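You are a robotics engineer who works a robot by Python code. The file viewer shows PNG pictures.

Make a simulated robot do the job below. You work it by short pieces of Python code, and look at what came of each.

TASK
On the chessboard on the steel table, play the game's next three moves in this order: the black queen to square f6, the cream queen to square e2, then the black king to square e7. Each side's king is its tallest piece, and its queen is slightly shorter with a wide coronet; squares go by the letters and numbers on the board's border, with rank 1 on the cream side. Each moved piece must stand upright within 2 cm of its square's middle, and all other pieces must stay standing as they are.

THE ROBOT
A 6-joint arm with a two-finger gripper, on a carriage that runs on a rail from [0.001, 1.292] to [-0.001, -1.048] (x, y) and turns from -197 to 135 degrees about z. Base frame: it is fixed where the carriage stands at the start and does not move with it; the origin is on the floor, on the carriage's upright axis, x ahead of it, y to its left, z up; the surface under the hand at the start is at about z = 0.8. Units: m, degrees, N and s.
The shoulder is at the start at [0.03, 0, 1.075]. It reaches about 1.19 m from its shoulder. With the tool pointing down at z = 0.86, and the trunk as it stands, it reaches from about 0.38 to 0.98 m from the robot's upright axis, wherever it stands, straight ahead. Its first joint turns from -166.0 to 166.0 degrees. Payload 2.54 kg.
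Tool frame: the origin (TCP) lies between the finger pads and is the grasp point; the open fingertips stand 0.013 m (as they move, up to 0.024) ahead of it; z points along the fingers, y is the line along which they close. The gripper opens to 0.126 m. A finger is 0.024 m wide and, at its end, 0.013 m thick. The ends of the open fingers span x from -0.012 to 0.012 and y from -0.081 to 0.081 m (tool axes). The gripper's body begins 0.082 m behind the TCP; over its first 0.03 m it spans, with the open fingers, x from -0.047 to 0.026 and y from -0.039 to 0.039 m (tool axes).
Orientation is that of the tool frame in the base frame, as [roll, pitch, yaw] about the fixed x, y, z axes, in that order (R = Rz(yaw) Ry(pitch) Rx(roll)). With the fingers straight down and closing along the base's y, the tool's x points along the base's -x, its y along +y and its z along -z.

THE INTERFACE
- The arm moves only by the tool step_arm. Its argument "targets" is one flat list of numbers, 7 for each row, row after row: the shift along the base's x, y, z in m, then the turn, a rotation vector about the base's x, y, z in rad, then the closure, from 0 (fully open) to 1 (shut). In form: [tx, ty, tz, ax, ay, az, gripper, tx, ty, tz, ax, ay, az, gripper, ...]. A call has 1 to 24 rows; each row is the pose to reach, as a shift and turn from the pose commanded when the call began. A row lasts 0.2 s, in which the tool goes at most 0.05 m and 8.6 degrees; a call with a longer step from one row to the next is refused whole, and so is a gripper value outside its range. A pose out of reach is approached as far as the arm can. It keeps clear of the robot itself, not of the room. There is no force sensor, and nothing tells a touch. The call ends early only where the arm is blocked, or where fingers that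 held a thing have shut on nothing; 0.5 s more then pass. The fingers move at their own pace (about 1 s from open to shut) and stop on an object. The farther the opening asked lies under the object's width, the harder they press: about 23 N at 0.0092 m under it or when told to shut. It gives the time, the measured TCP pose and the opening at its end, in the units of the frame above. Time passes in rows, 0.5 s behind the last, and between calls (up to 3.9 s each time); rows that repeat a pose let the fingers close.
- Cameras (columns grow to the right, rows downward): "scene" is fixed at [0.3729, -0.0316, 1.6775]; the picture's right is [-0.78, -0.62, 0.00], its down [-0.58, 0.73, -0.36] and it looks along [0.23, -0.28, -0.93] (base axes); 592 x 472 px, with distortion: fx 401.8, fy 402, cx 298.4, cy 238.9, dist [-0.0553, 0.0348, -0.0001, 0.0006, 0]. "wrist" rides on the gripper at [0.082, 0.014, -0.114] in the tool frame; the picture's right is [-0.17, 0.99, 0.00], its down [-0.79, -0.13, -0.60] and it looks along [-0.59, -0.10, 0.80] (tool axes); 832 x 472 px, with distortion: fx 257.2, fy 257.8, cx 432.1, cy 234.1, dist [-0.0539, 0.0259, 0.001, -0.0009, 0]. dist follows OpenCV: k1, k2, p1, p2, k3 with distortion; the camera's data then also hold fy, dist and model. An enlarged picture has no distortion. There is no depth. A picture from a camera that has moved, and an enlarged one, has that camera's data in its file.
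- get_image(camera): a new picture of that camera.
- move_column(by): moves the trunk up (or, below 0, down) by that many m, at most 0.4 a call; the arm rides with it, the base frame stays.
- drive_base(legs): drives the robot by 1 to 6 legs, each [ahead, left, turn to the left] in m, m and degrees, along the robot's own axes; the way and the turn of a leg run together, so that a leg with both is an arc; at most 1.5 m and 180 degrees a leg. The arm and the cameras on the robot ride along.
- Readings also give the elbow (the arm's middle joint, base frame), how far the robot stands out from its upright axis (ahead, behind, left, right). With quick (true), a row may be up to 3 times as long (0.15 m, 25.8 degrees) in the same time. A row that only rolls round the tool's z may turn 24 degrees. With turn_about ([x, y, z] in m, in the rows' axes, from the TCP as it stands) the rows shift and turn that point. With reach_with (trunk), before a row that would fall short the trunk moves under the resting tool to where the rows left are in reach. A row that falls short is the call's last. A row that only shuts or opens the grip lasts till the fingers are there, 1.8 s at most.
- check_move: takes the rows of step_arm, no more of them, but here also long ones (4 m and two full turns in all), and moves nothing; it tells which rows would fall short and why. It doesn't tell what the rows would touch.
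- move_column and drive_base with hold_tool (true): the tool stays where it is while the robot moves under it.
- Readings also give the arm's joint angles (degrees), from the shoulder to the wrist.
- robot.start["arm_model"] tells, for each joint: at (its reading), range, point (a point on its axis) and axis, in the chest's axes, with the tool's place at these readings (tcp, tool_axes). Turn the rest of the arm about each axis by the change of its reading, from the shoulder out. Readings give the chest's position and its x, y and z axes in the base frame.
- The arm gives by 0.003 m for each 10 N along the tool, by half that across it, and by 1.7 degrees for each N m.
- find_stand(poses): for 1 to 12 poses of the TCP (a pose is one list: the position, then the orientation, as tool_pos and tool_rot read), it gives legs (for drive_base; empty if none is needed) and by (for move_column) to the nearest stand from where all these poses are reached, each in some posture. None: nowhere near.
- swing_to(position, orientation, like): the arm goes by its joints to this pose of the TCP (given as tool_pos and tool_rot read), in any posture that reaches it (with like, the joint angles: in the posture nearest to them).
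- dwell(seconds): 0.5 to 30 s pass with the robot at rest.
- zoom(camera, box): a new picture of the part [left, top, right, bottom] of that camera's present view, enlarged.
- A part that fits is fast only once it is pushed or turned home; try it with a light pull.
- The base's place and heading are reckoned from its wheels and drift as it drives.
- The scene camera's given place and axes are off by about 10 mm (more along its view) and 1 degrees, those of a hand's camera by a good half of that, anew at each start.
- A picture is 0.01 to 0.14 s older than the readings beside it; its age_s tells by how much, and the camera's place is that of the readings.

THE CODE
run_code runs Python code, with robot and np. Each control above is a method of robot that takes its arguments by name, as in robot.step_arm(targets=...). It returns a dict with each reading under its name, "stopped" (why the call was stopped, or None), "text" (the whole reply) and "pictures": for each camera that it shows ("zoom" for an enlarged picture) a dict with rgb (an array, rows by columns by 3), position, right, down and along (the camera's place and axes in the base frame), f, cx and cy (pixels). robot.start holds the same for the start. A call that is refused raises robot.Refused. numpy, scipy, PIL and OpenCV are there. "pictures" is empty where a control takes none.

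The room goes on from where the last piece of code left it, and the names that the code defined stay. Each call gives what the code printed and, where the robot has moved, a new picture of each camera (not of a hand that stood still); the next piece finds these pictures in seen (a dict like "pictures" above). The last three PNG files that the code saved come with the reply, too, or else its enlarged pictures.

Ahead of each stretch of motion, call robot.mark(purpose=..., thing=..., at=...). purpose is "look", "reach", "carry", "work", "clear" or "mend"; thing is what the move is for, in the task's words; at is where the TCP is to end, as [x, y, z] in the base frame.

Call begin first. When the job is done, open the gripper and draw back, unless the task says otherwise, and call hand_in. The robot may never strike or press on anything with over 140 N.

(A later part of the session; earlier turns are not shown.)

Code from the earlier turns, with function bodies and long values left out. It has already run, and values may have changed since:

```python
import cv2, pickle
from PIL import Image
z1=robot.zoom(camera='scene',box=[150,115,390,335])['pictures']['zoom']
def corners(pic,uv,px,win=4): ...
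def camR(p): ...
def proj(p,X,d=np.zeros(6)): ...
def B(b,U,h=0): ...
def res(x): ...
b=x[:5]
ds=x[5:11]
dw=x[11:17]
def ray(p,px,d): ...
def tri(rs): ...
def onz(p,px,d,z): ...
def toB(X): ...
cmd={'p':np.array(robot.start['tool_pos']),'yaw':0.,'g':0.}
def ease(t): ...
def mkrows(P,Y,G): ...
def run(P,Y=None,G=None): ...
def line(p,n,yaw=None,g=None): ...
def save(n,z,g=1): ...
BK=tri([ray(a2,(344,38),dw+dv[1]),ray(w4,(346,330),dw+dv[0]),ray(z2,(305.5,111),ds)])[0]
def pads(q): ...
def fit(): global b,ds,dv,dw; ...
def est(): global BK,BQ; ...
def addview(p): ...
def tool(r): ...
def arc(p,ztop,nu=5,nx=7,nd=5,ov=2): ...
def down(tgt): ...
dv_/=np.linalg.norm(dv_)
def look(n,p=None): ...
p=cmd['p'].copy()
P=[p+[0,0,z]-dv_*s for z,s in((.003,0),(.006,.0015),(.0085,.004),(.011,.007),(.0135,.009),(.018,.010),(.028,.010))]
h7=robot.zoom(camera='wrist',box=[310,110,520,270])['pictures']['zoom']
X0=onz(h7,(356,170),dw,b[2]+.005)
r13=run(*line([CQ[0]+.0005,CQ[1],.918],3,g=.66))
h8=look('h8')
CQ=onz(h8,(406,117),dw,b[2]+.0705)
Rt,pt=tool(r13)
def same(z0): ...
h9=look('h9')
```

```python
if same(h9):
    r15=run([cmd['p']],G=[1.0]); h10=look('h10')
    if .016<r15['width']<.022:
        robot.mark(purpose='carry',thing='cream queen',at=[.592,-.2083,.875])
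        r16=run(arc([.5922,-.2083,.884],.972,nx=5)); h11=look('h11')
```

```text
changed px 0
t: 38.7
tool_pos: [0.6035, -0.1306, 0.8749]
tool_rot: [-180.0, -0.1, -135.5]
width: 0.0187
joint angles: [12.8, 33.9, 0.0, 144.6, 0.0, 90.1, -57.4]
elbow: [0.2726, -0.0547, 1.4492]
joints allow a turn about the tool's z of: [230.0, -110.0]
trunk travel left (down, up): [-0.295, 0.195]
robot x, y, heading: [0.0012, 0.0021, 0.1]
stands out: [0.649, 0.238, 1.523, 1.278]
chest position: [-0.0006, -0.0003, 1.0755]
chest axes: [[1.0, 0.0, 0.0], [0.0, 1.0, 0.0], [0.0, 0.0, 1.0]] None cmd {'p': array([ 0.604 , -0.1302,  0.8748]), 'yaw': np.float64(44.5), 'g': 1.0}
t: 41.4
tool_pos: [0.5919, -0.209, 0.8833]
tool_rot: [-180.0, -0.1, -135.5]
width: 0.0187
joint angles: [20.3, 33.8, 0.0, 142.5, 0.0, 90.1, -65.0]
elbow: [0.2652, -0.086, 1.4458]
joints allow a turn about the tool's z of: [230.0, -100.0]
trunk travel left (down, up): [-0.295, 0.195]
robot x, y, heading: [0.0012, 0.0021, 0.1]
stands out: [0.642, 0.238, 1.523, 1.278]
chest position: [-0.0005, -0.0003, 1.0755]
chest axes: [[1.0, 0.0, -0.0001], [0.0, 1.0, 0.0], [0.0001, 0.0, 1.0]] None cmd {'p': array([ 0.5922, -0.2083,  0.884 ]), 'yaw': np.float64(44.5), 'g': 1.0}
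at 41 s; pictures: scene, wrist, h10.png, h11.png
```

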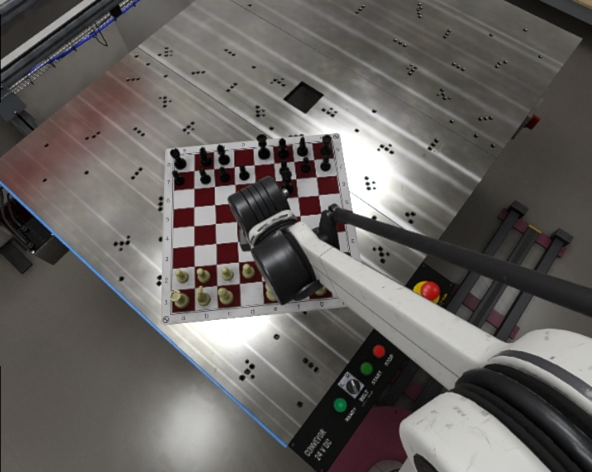

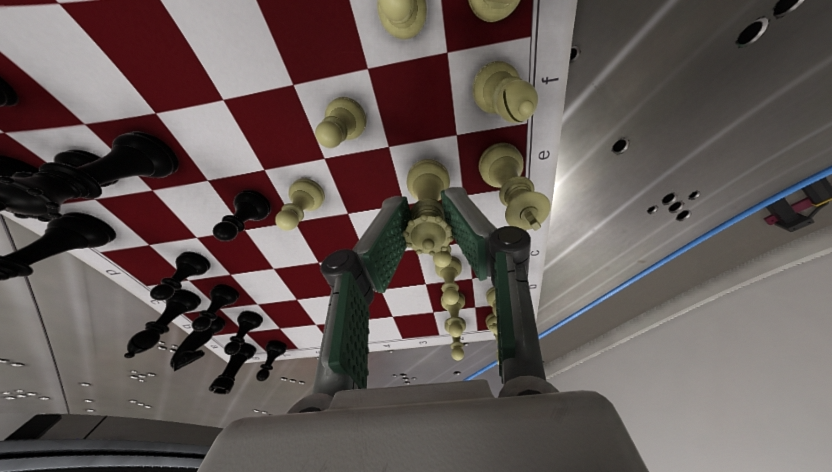

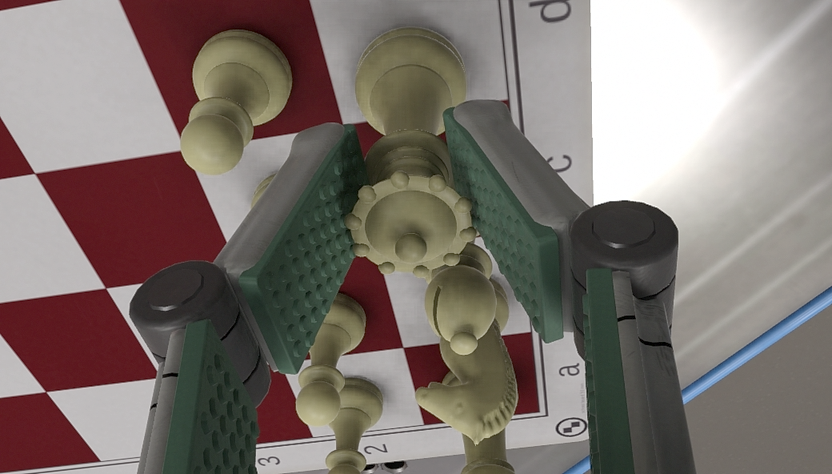

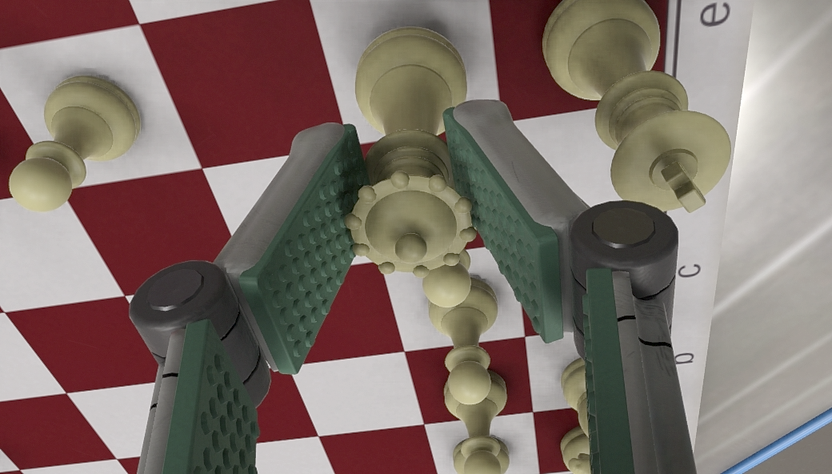

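```python
assert same(h11)
p=cmd['p'].copy()
r17=run([p-[0,0,.006],p-[0,0,.0098]])
if r17['stopped'] is None and r17['tool_pos'][2]<.8762:
    p=cmd['p'].copy()
    robot.mark(purpose='clear',thing='cream queen',at=[p[0],p[1],.945])
    r18=run([p,p+[0,0,.008],p+[0,0,.028],p+[0,0,.055],p+[0,0,.07]],G=[.70]*5)
    k0=robot.zoom(camera='wrist',box=[320,70,560,250])['pictures']['zoom'];save('k0',k0,.8)
    robot.mark(purpose='reach',thing='black king',at=[BK[0],BK[1],.873])
    r19=run(*line([BK[0],BK[1],.932],11,g=.58))
    k1=robot.zoom(camera='wrist',box=[320,100,550,270])['pictures']['zoom'];save('k1',k1,.6)
    k2=robot.zoom(camera='wrist',box=[290,150,570,330])['pictures']['zoom']
```

```text
changed px 0
t: 42.2
tool_pos: [0.5924, -0.2077, 0.8739]
tool_rot: [-180.0, -0.1, -135.5]
width: 0.0187
joint angles: [20.3, 34.8, 0.0, 143.7, 0.0, 90.0, -64.9]
elbow: [0.2687, -0.0914, 1.4418]
joints allow a turn about the tool's z of: [230.0, -100.0]
trunk travel left (down, up): [-0.295, 0.195]
robot x, y, heading: [0.0012, 0.0021, 0.1]
stands out: [0.641, 0.238, 1.523, 1.278]
chest position: [-0.0006, -0.0003, 1.0755]
chest axes: [[1.0, 0.0, 0.0], [0.0, 1.0, 0.0], [0.0, 0.0, 1.0]] None cmd {'p': array([ 0.5922, -0.2083,  0.8742]), 'yaw': np.float64(44.5), 'g': 1.0}
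t: 44.3
tool_pos: [0.5922, -0.2071, 0.9444]
tool_rot: [-180.0, -0.1, -135.5]
width: 0.0368
joint angles: [20.3, 27.6, 0.0, 134.9, 0.0, 90.0, -64.9]
elbow: [0.225, -0.0706, 1.4693]
joints allow a turn about the tool's z of: [230.0, -100.0]
trunk travel left (down, up): [-0.295, 0.195]
robot x, y, heading: [0.0012, 0.0021, 0.1]
stands out: [0.641, 0.238, 1.523, 1.278]
chest position: [-0.0006, -0.0003, 1.0755]
chest axes: [[1.0, 0.0, 0.0], [0.0, 1.0, 0.0], [0.0, 0.0, 1.0]] None cmd {'p': array([ 0.5922, -0.2083,  0.9442]), 'yaw': np.float64(44.5), 'g': 0.7}
t: 47.0
tool_pos: [0.8048, -0.4256, 0.93]
tool_rot: [179.9, 0.1, -135.3]
width: 0.0508
joint angles: [28.8, 60.8, 0.0, 107.9, 0.2, 90.0, -73.5]
elbow: [0.371, -0.1899, 1.2928]
joints allow a turn about the tool's z of: [240.0, -100.0]
trunk travel left (down, up): [-0.295, 0.195]
robot x, y, heading: [0.0012, 0.0021, 0.1]
stands out: [0.856, 0.238, 1.523, 1.278]
chest position: [-0.0005, -0.0003, 1.0755]
chest axes: [[1.0, 0.0, -0.0001], [0.0, 1.0, 0.0], [0.0001, 0.0, 1.0]] None cmd {'p': array([ 0.8048, -0.4251,  0.932 ]), 'yaw': np.float64(44.5), 'g': np.float64(0.58)}
at 47 s; pictures: scene, wrist, k0.png, k1.png
```

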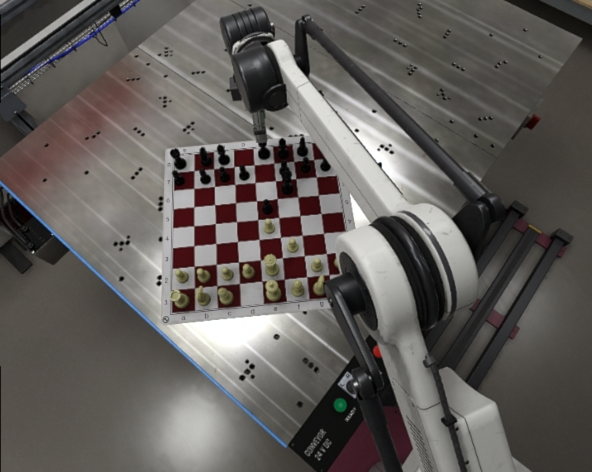

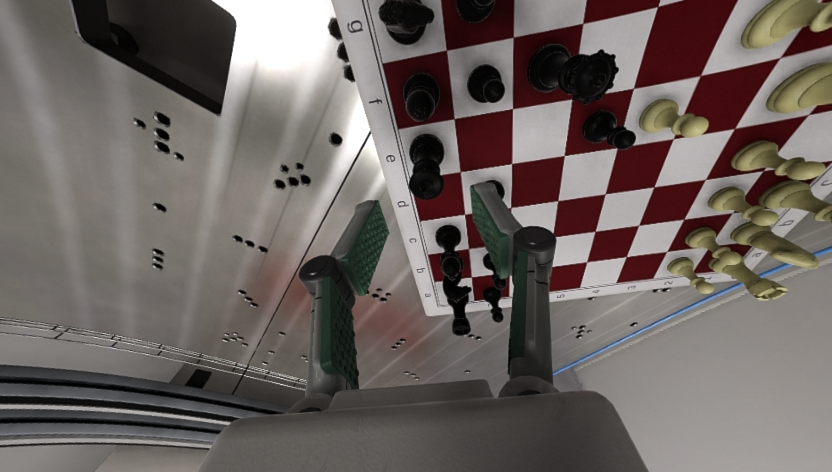

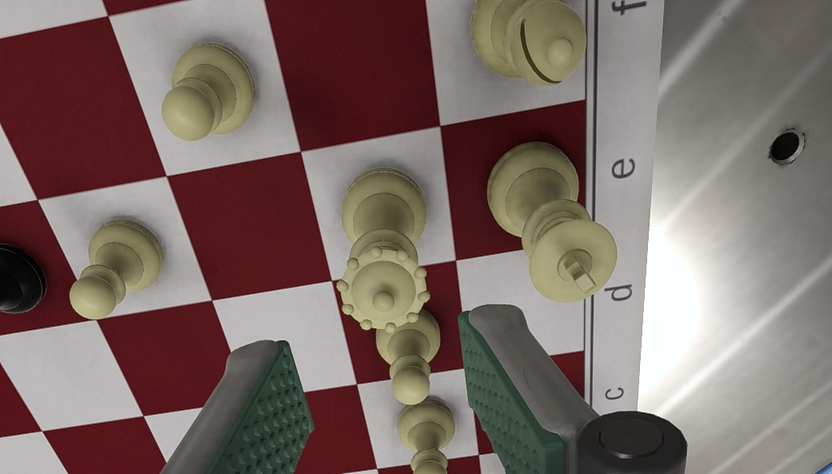

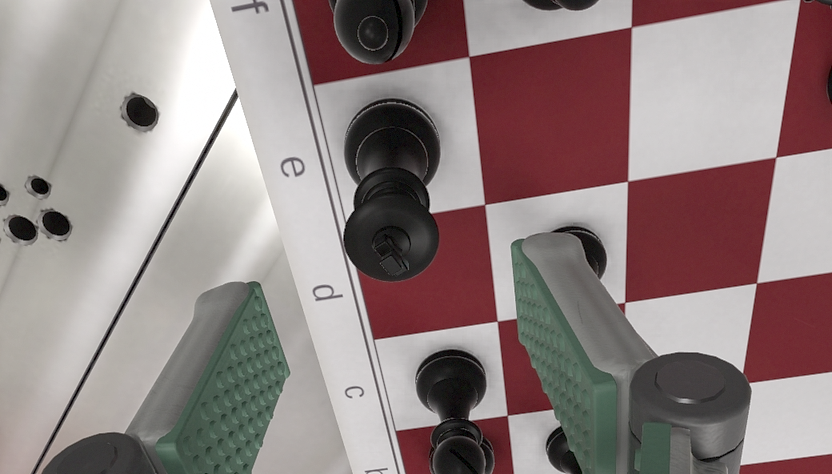

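```python
BK=onz(k1,(392,236),dw,b[2]+.0694);Rt,pt=tool(r19);print(BK,toB(BK),(BK-pt)@Rt)
assert same(k2)
robot.mark(purpose='reach',thing='black king',at=[BK[0],BK[1],.873])
r20=run(*line([BK[0]+.0008,BK[1]+.0004,.914],2))
k3=look('k3')
```

```text
[ 0.804  -0.4255  0.8757] [4.5451 7.561  0.0694] [0.0005 0.0005 0.0543]
changed px 64677
Traceback (most recent call last):
  File "code26", line 2, in <module>
    assert same(k2)
           ~~~~^^^^
AssertionError
at 47 s; pictures: 079_zoom.png
```

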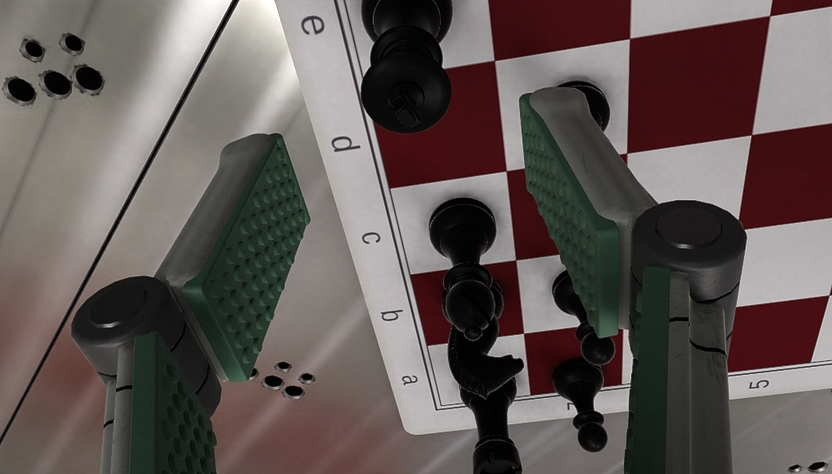

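```python
k2b=look('k2b');save('k2',k2,.7)
print(k2['position'],k2b['position'],k2['rgb'].mean(),k2b['rgb'].mean())
print(cv2.phaseCorrelate(k2['rgb'][:130,:,1].astype(np.float32),k2b['rgb'][:130,:,1].astype(np.float32)))
X=onz(k2b,(406,90),dw,b[2]+.0694);print(X,toB(X))
Image.fromarray(np.clip(np.abs(k2['rgb'].astype(int)-k2b['rgb'])*3,0,255).astype(np.uint8)).save('d.png')
```

```text
[ 0.7351 -0.4745  1.0441] [ 0.7351 -0.4745  1.0441] 104.79478473574596 85.04694938061236
((0.012754308533089898, 0.5080177693146055), 0.9795357973650813)
[ 0.8041 -0.4257  0.8757] [4.5483 7.5649 0.0694]
at 47 s; pictures: k2b.png, k2.png, d.png
```

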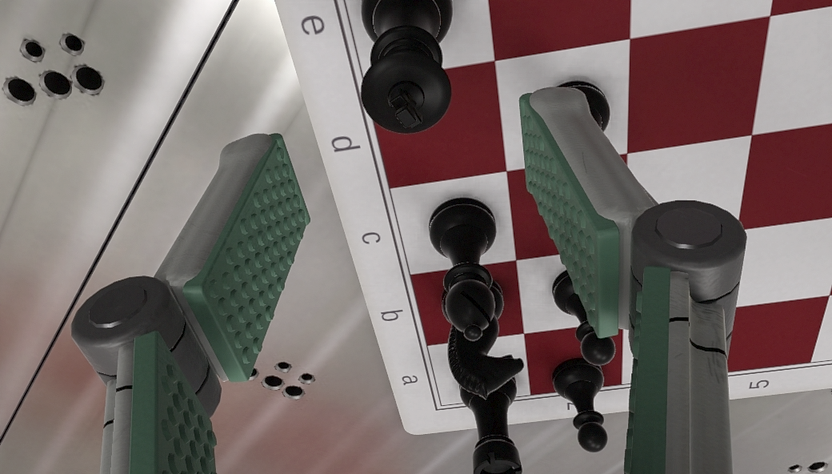

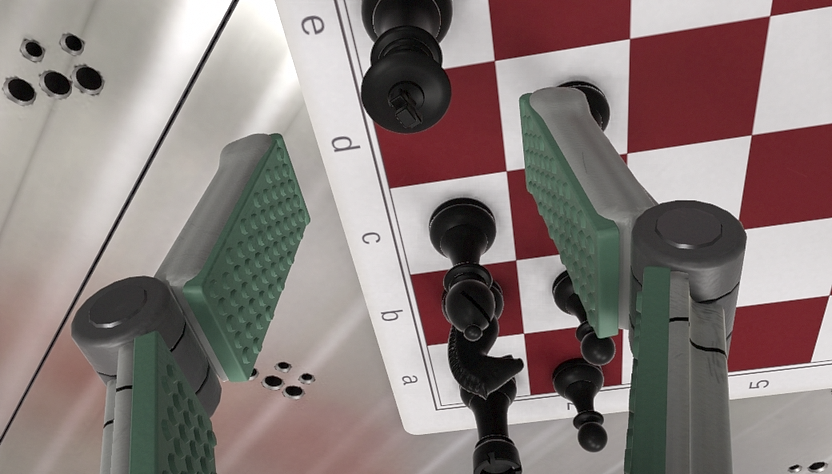

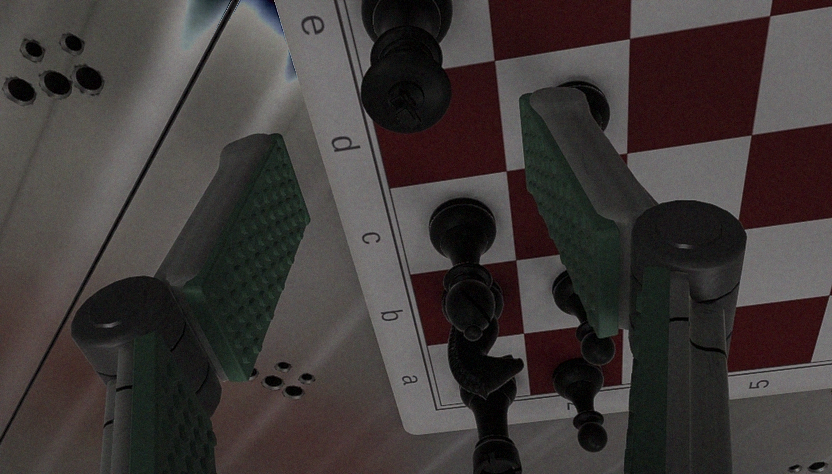

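```python
robot.mark(purpose='reach',thing='black king',at=[BK[0],BK[1],.873])
r20=run(*line([BK[0]+.0008,BK[1]+.0002,.907],2))
k3=look('k3')
```

```text
t: 47.9
tool_pos: [0.8053, -0.4257, 0.9055]
tool_rot: [180.0, 0.1, -135.3]
width: 0.0508
joint angles: [28.8, 62.3, 0.0, 109.9, 0.2, 89.9, -73.5]
elbow: [0.3774, -0.1908, 1.2843]
joints allow a turn about the tool's z of: [240.0, -90.0]
trunk travel left (down, up): [-0.295, 0.195]
robot x, y, heading: [0.0012, 0.0021, 0.1]
stands out: [0.856, 0.238, 1.523, 1.278]
chest position: [-0.0006, -0.0003, 1.0755]
chest axes: [[1.0, 0.0, 0.0], [0.0, 1.0, 0.0], [0.0, 0.0, 1.0]] None cmd {'p': array([ 0.8048, -0.4253,  0.907 ]), 'yaw': np.float64(44.5), 'g': np.float64(0.58)}
at 48 s; pictures: scene, wrist, k3.png
```

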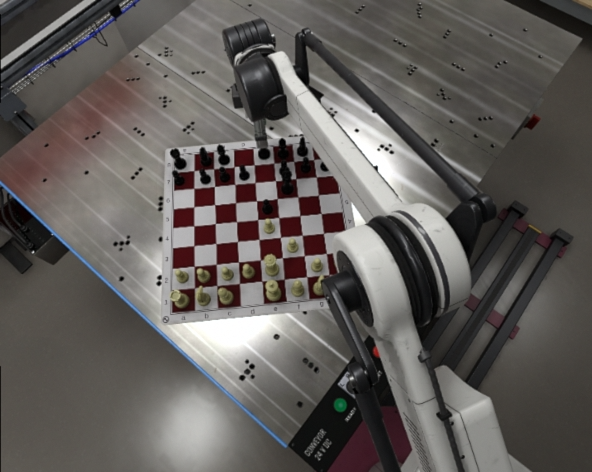

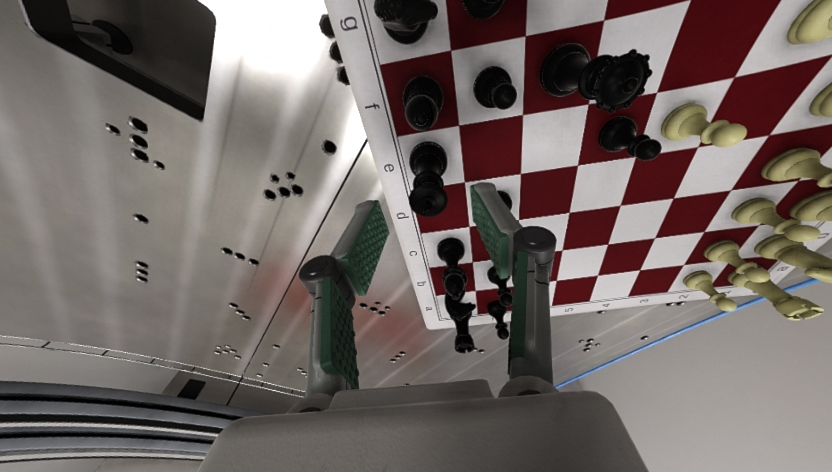

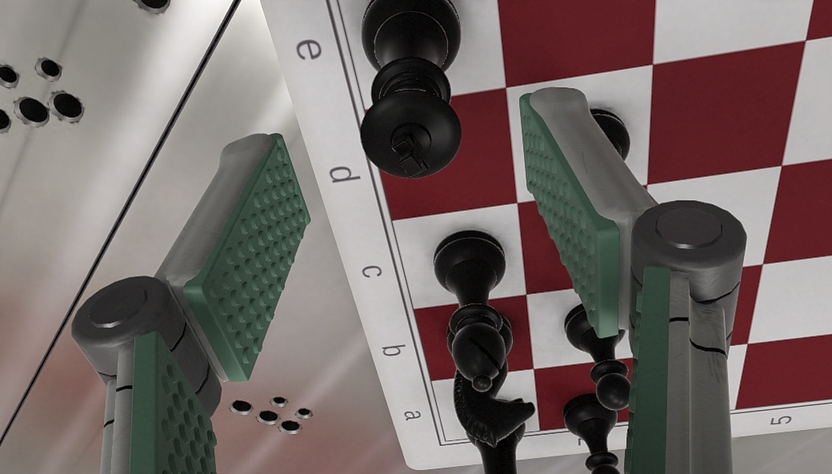

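```python
r21=run(*line([.8042,-.4252,.8745],3))
k4=look('k4')
```

```text
t: 49.0
tool_pos: [0.8039, -0.4248, 0.8742]
tool_rot: [180.0, 0.1, -135.3]
width: 0.0508
joint angles: [28.9, 64.2, 0.0, 112.9, 0.2, 89.9, -73.5]
elbow: [0.3823, -0.1942, 1.2689]
joints allow a turn about the tool's z of: [240.0, -90.0]
trunk travel left (down, up): [-0.295, 0.195]
robot x, y, heading: [0.0012, 0.0021, 0.1]
stands out: [0.855, 0.238, 1.523, 1.278]
chest position: [-0.0006, -0.0003, 1.0755]
chest axes: [[1.0, 0.0, 0.0], [0.0, 1.0, 0.0], [0.0, 0.0, 1.0]] None cmd {'p': array([ 0.8042, -0.4252,  0.8745]), 'yaw': np.float64(44.5), 'g': np.float64(0.58)}
at 49 s; pictures: scene, wrist, k4.png
```

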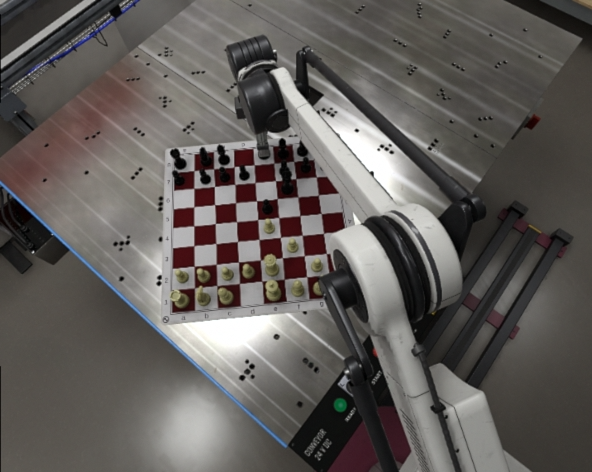

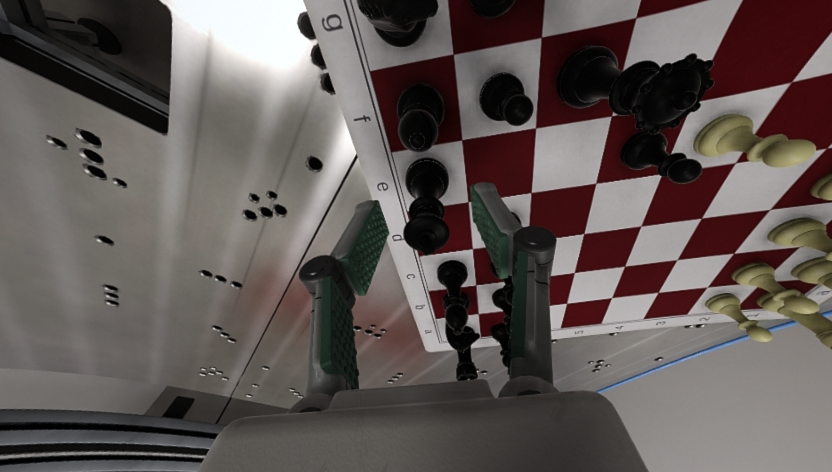

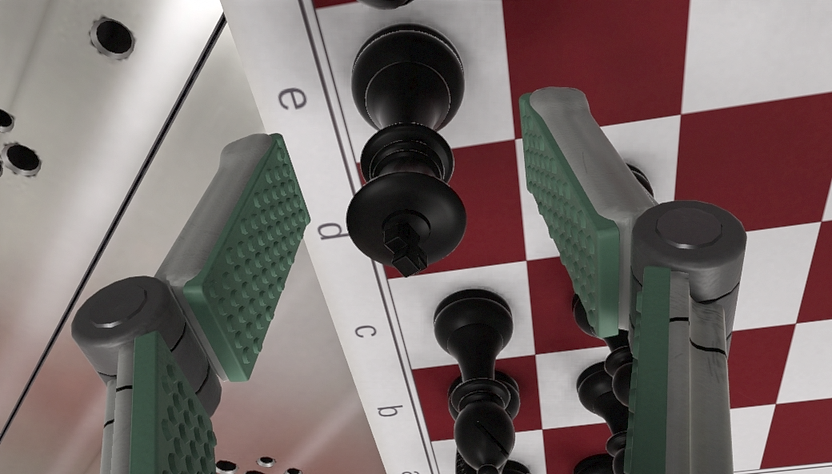

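```python
r22=run([cmd['p']],G=[1.0]); k5=look('k5')
if .015<r22['width']<.022:
    robot.mark(purpose='carry',thing='black king',at=[.7683,-.386,.874])
    r23=run(arc([.7685,-.386,.883],.897,nu=3,nx=4,nd=3,ov=2)); k6=look('k6')
```

```text
t: 50.0
tool_pos: [0.8038, -0.4249, 0.874]
tool_rot: [180.0, 0.1, -135.3]
width: 0.0169
joint angles: [28.9, 64.2, 0.0, 112.9, 0.2, 89.9, -73.5]
elbow: [0.3839, -0.1932, 1.268]
joints allow a turn about the tool's z of: [240.0, -90.0]
trunk travel left (down, up): [-0.295, 0.195]
robot x, y, heading: [0.0012, 0.0021, 0.1]
stands out: [0.855, 0.238, 1.523, 1.278]
chest position: [-0.0006, -0.0003, 1.0755]
chest axes: [[1.0, 0.0, 0.0], [0.0, 1.0, 0.0], [0.0, 0.0, 1.0]] None cmd {'p': array([ 0.8042, -0.4252,  0.8745]), 'yaw': np.float64(44.5), 'g': 1.0}
t: 51.7
tool_pos: [0.7683, -0.3859, 0.8818]
tool_rot: [180.0, 0.1, -135.3]
width: 0.0169
joint angles: [27.6, 56.6, 0.0, 119.5, 0.2, 89.9, -72.3]
elbow: [0.3597, -0.1741, 1.3222]
joints allow a turn about the tool's z of: [240.0, -100.0]
trunk travel left (down, up): [-0.295, 0.195]
robot x, y, heading: [0.0012, 0.0021, 0.1]
stands out: [0.819, 0.238, 1.523, 1.278]
chest position: [-0.0006, -0.0003, 1.0755]
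chest axes: [[1.0, 0.0, 0.0], [0.0, 1.0, 0.0], [0.0, 0.0, 1.0]] None cmd {'p': array([ 0.7685, -0.386 ,  0.883 ]), 'yaw': np.float64(44.5), 'g': 1.0}
at 52 s; pictures: scene, wrist, k5.png, k6.png
```

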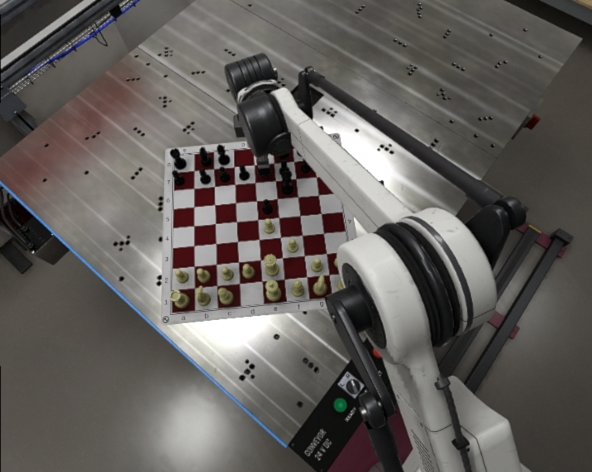

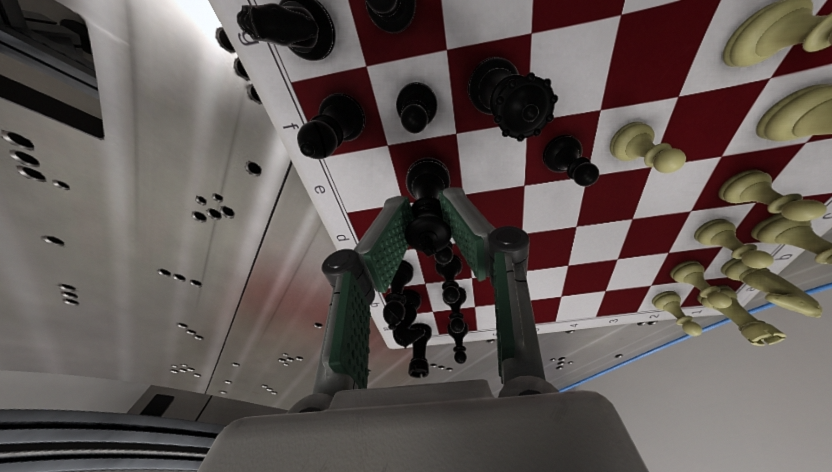

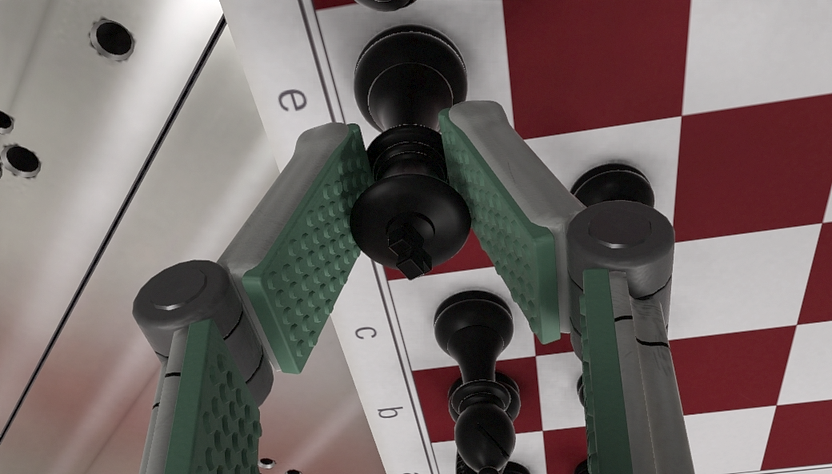

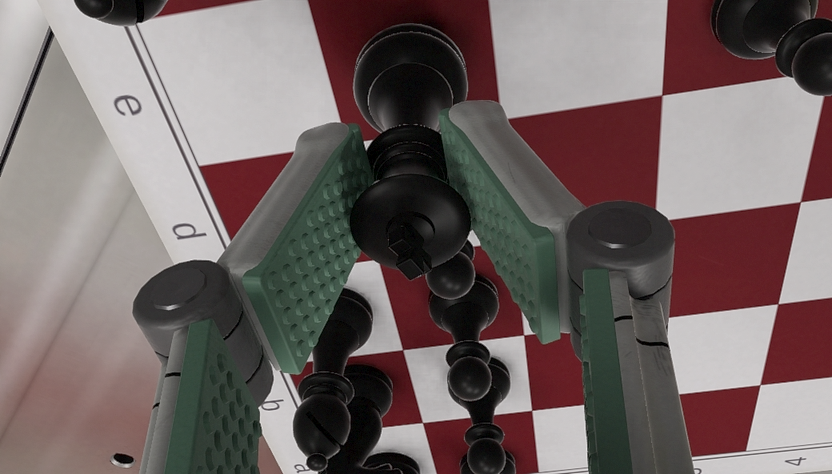

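```python
p=cmd['p'].copy()
r24=run([p-[0,0,.0055],p-[0,0,.0093]])
if r24['stopped'] is None and r24['tool_pos'][2]<.8755:
    p=cmd['p'].copy(); end=np.array([.56,-.47,1.02])
    robot.mark(purpose='clear',thing='black king',at=[float(v) for v in end])
    P=[p,p+[0,0,.008],p+[0,0,.028],p+[0,0,.056]];G=[.62]*4
    n=9
    for i in range(1,n+1):
        t=i/n; P.append(np.r_[p[:2]+(end[:2]-p[:2])*ease(t),p[2]+.056+(end[2]-p[2]-.056)*(1-(1-t)**3)]);G.append(float(.62*(1-ease(t))))
    r25=run(P,G=G)
    e1=robot.zoom(camera='scene',box=[150,115,390,335])['pictures']['zoom'];save('e1',e1,.85)
    e2=robot.zoom(camera='scene',box=[225,130,325,210])['pictures']['zoom'];save('e2',e2,.7)
    e3=robot.zoom(camera='scene',box=[210,235,310,315])['pictures']['zoom'];save('e3',e3,.85)
```

```text
t: 52.5
tool_pos: [0.7675, -0.3861, 0.8726]
tool_rot: [180.0, 0.1, -135.3]
width: 0.0169
joint angles: [27.6, 57.3, 0.0, 120.2, 0.2, 89.9, -72.3]
elbow: [0.3615, -0.1746, 1.315]
joints allow a turn about the tool's z of: [240.0, -100.0]
trunk travel left (down, up): [-0.295, 0.195]
robot x, y, heading: [0.0012, 0.0021, 0.1]
stands out: [0.819, 0.238, 1.523, 1.278]
chest position: [-0.0006, -0.0003, 1.0755]
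chest axes: [[1.0, 0.0, 0.0], [0.0, 1.0, 0.0], [0.0, 0.0, 1.0]] None cmd {'p': array([ 0.7685, -0.386 ,  0.8737]), 'yaw': np.float64(44.5), 'g': 1.0}
t: 56.2
tool_pos: [0.558, -0.4697, 1.0195]
tool_rot: [-179.9, -0.1, -135.3]
width: 0.1244
joint angles: [41.6, 33.0, 0.0, 118.2, -0.1, 90.0, -86.3]
elbow: [0.2115, -0.1615, 1.4491]
joints allow a turn about the tool's z of: [250.0, -80.0]
trunk travel left (down, up): [-0.295, 0.195]
robot x, y, heading: [0.0012, 0.0021, 0.1]
stands out: [0.624, 0.238, 1.523, 1.278]
chest position: [-0.0007, -0.0003, 1.0755]
chest axes: [[1.0, 0.0, 0.0001], [0.0, 1.0, 0.0], [-0.0001, 0.0, 1.0]] None cmd {'p': array([ 0.56, -0.47,  1.02]), 'yaw': np.float64(44.5), 'g': 0.0}
at 56 s; pictures: scene, wrist, e1.png, e2.png, e3.png
```

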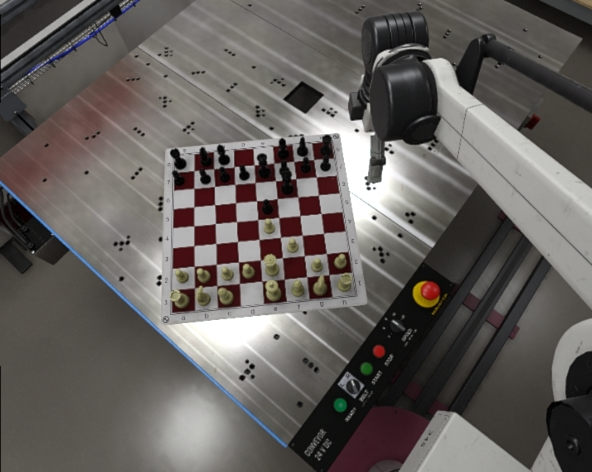

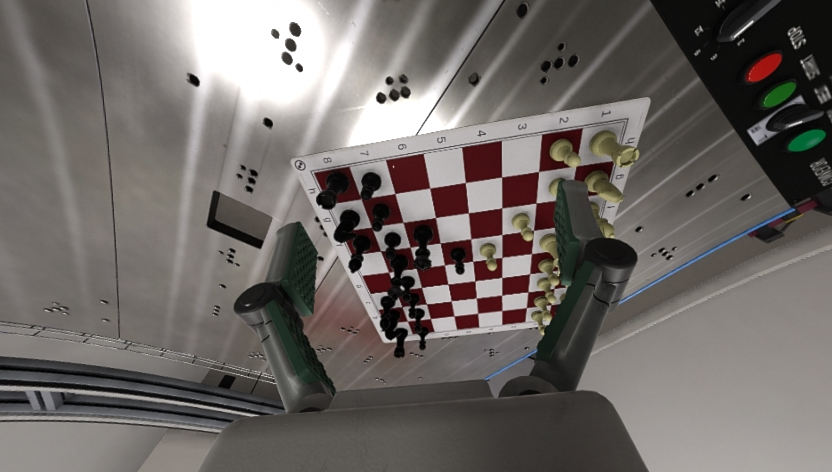

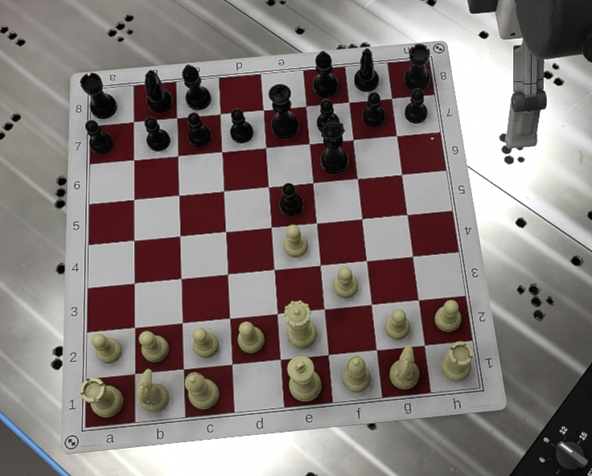

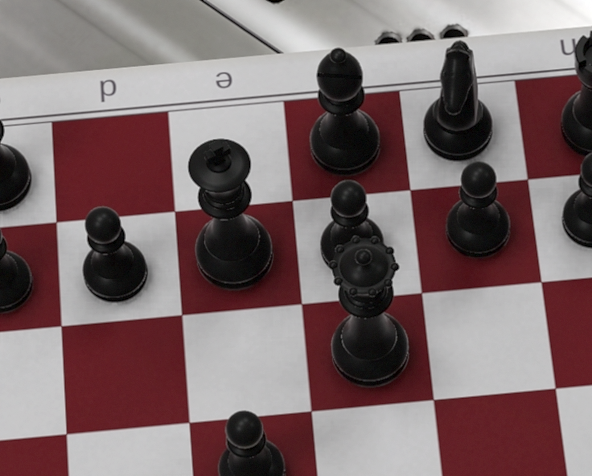

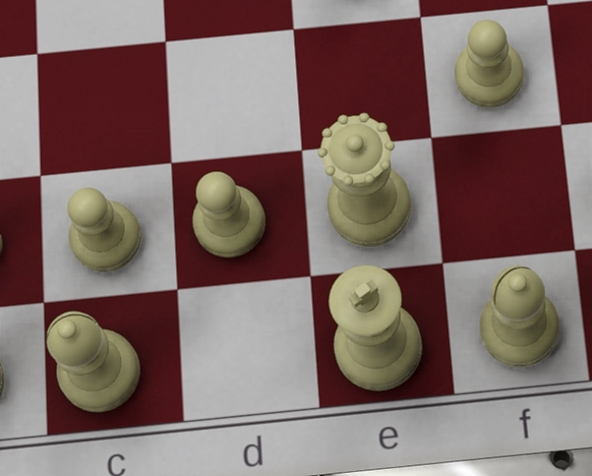

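```python
for n,p,px,t in(('bq',e2,(370,349),(5.5,5.5)),('cq',e3,(369,205),(4.5,1.5)),('bk',e2,(234,253),(4.5,6.5))):
    q=toB(onz(p,px,ds,b[2]+.005));print(n,q,round(1000*b[4]*np.linalg.norm(q[:2]-t),1),'mm')
A=z1['rgb'].astype(float);C=e1['rgb'].astype(float);C*=np.median(A)/np.median(C)
Image.fromarray(np.clip(np.abs(A-C)*2,0,255).astype(np.uint8)).save('d.png')
```

```text
bq [5.5321 5.4596 0.005 ] 2.6 mm
cq [4.4935 1.4715 0.005 ] 1.5 mm
bk [4.4857 6.478  0.005 ] 1.3 mm
at 56 s; pictures: d.png
```

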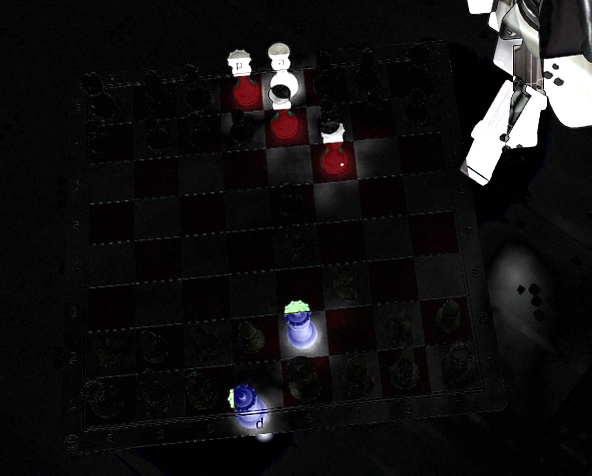

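Request:
hand_in()

```text
Handed in.
```

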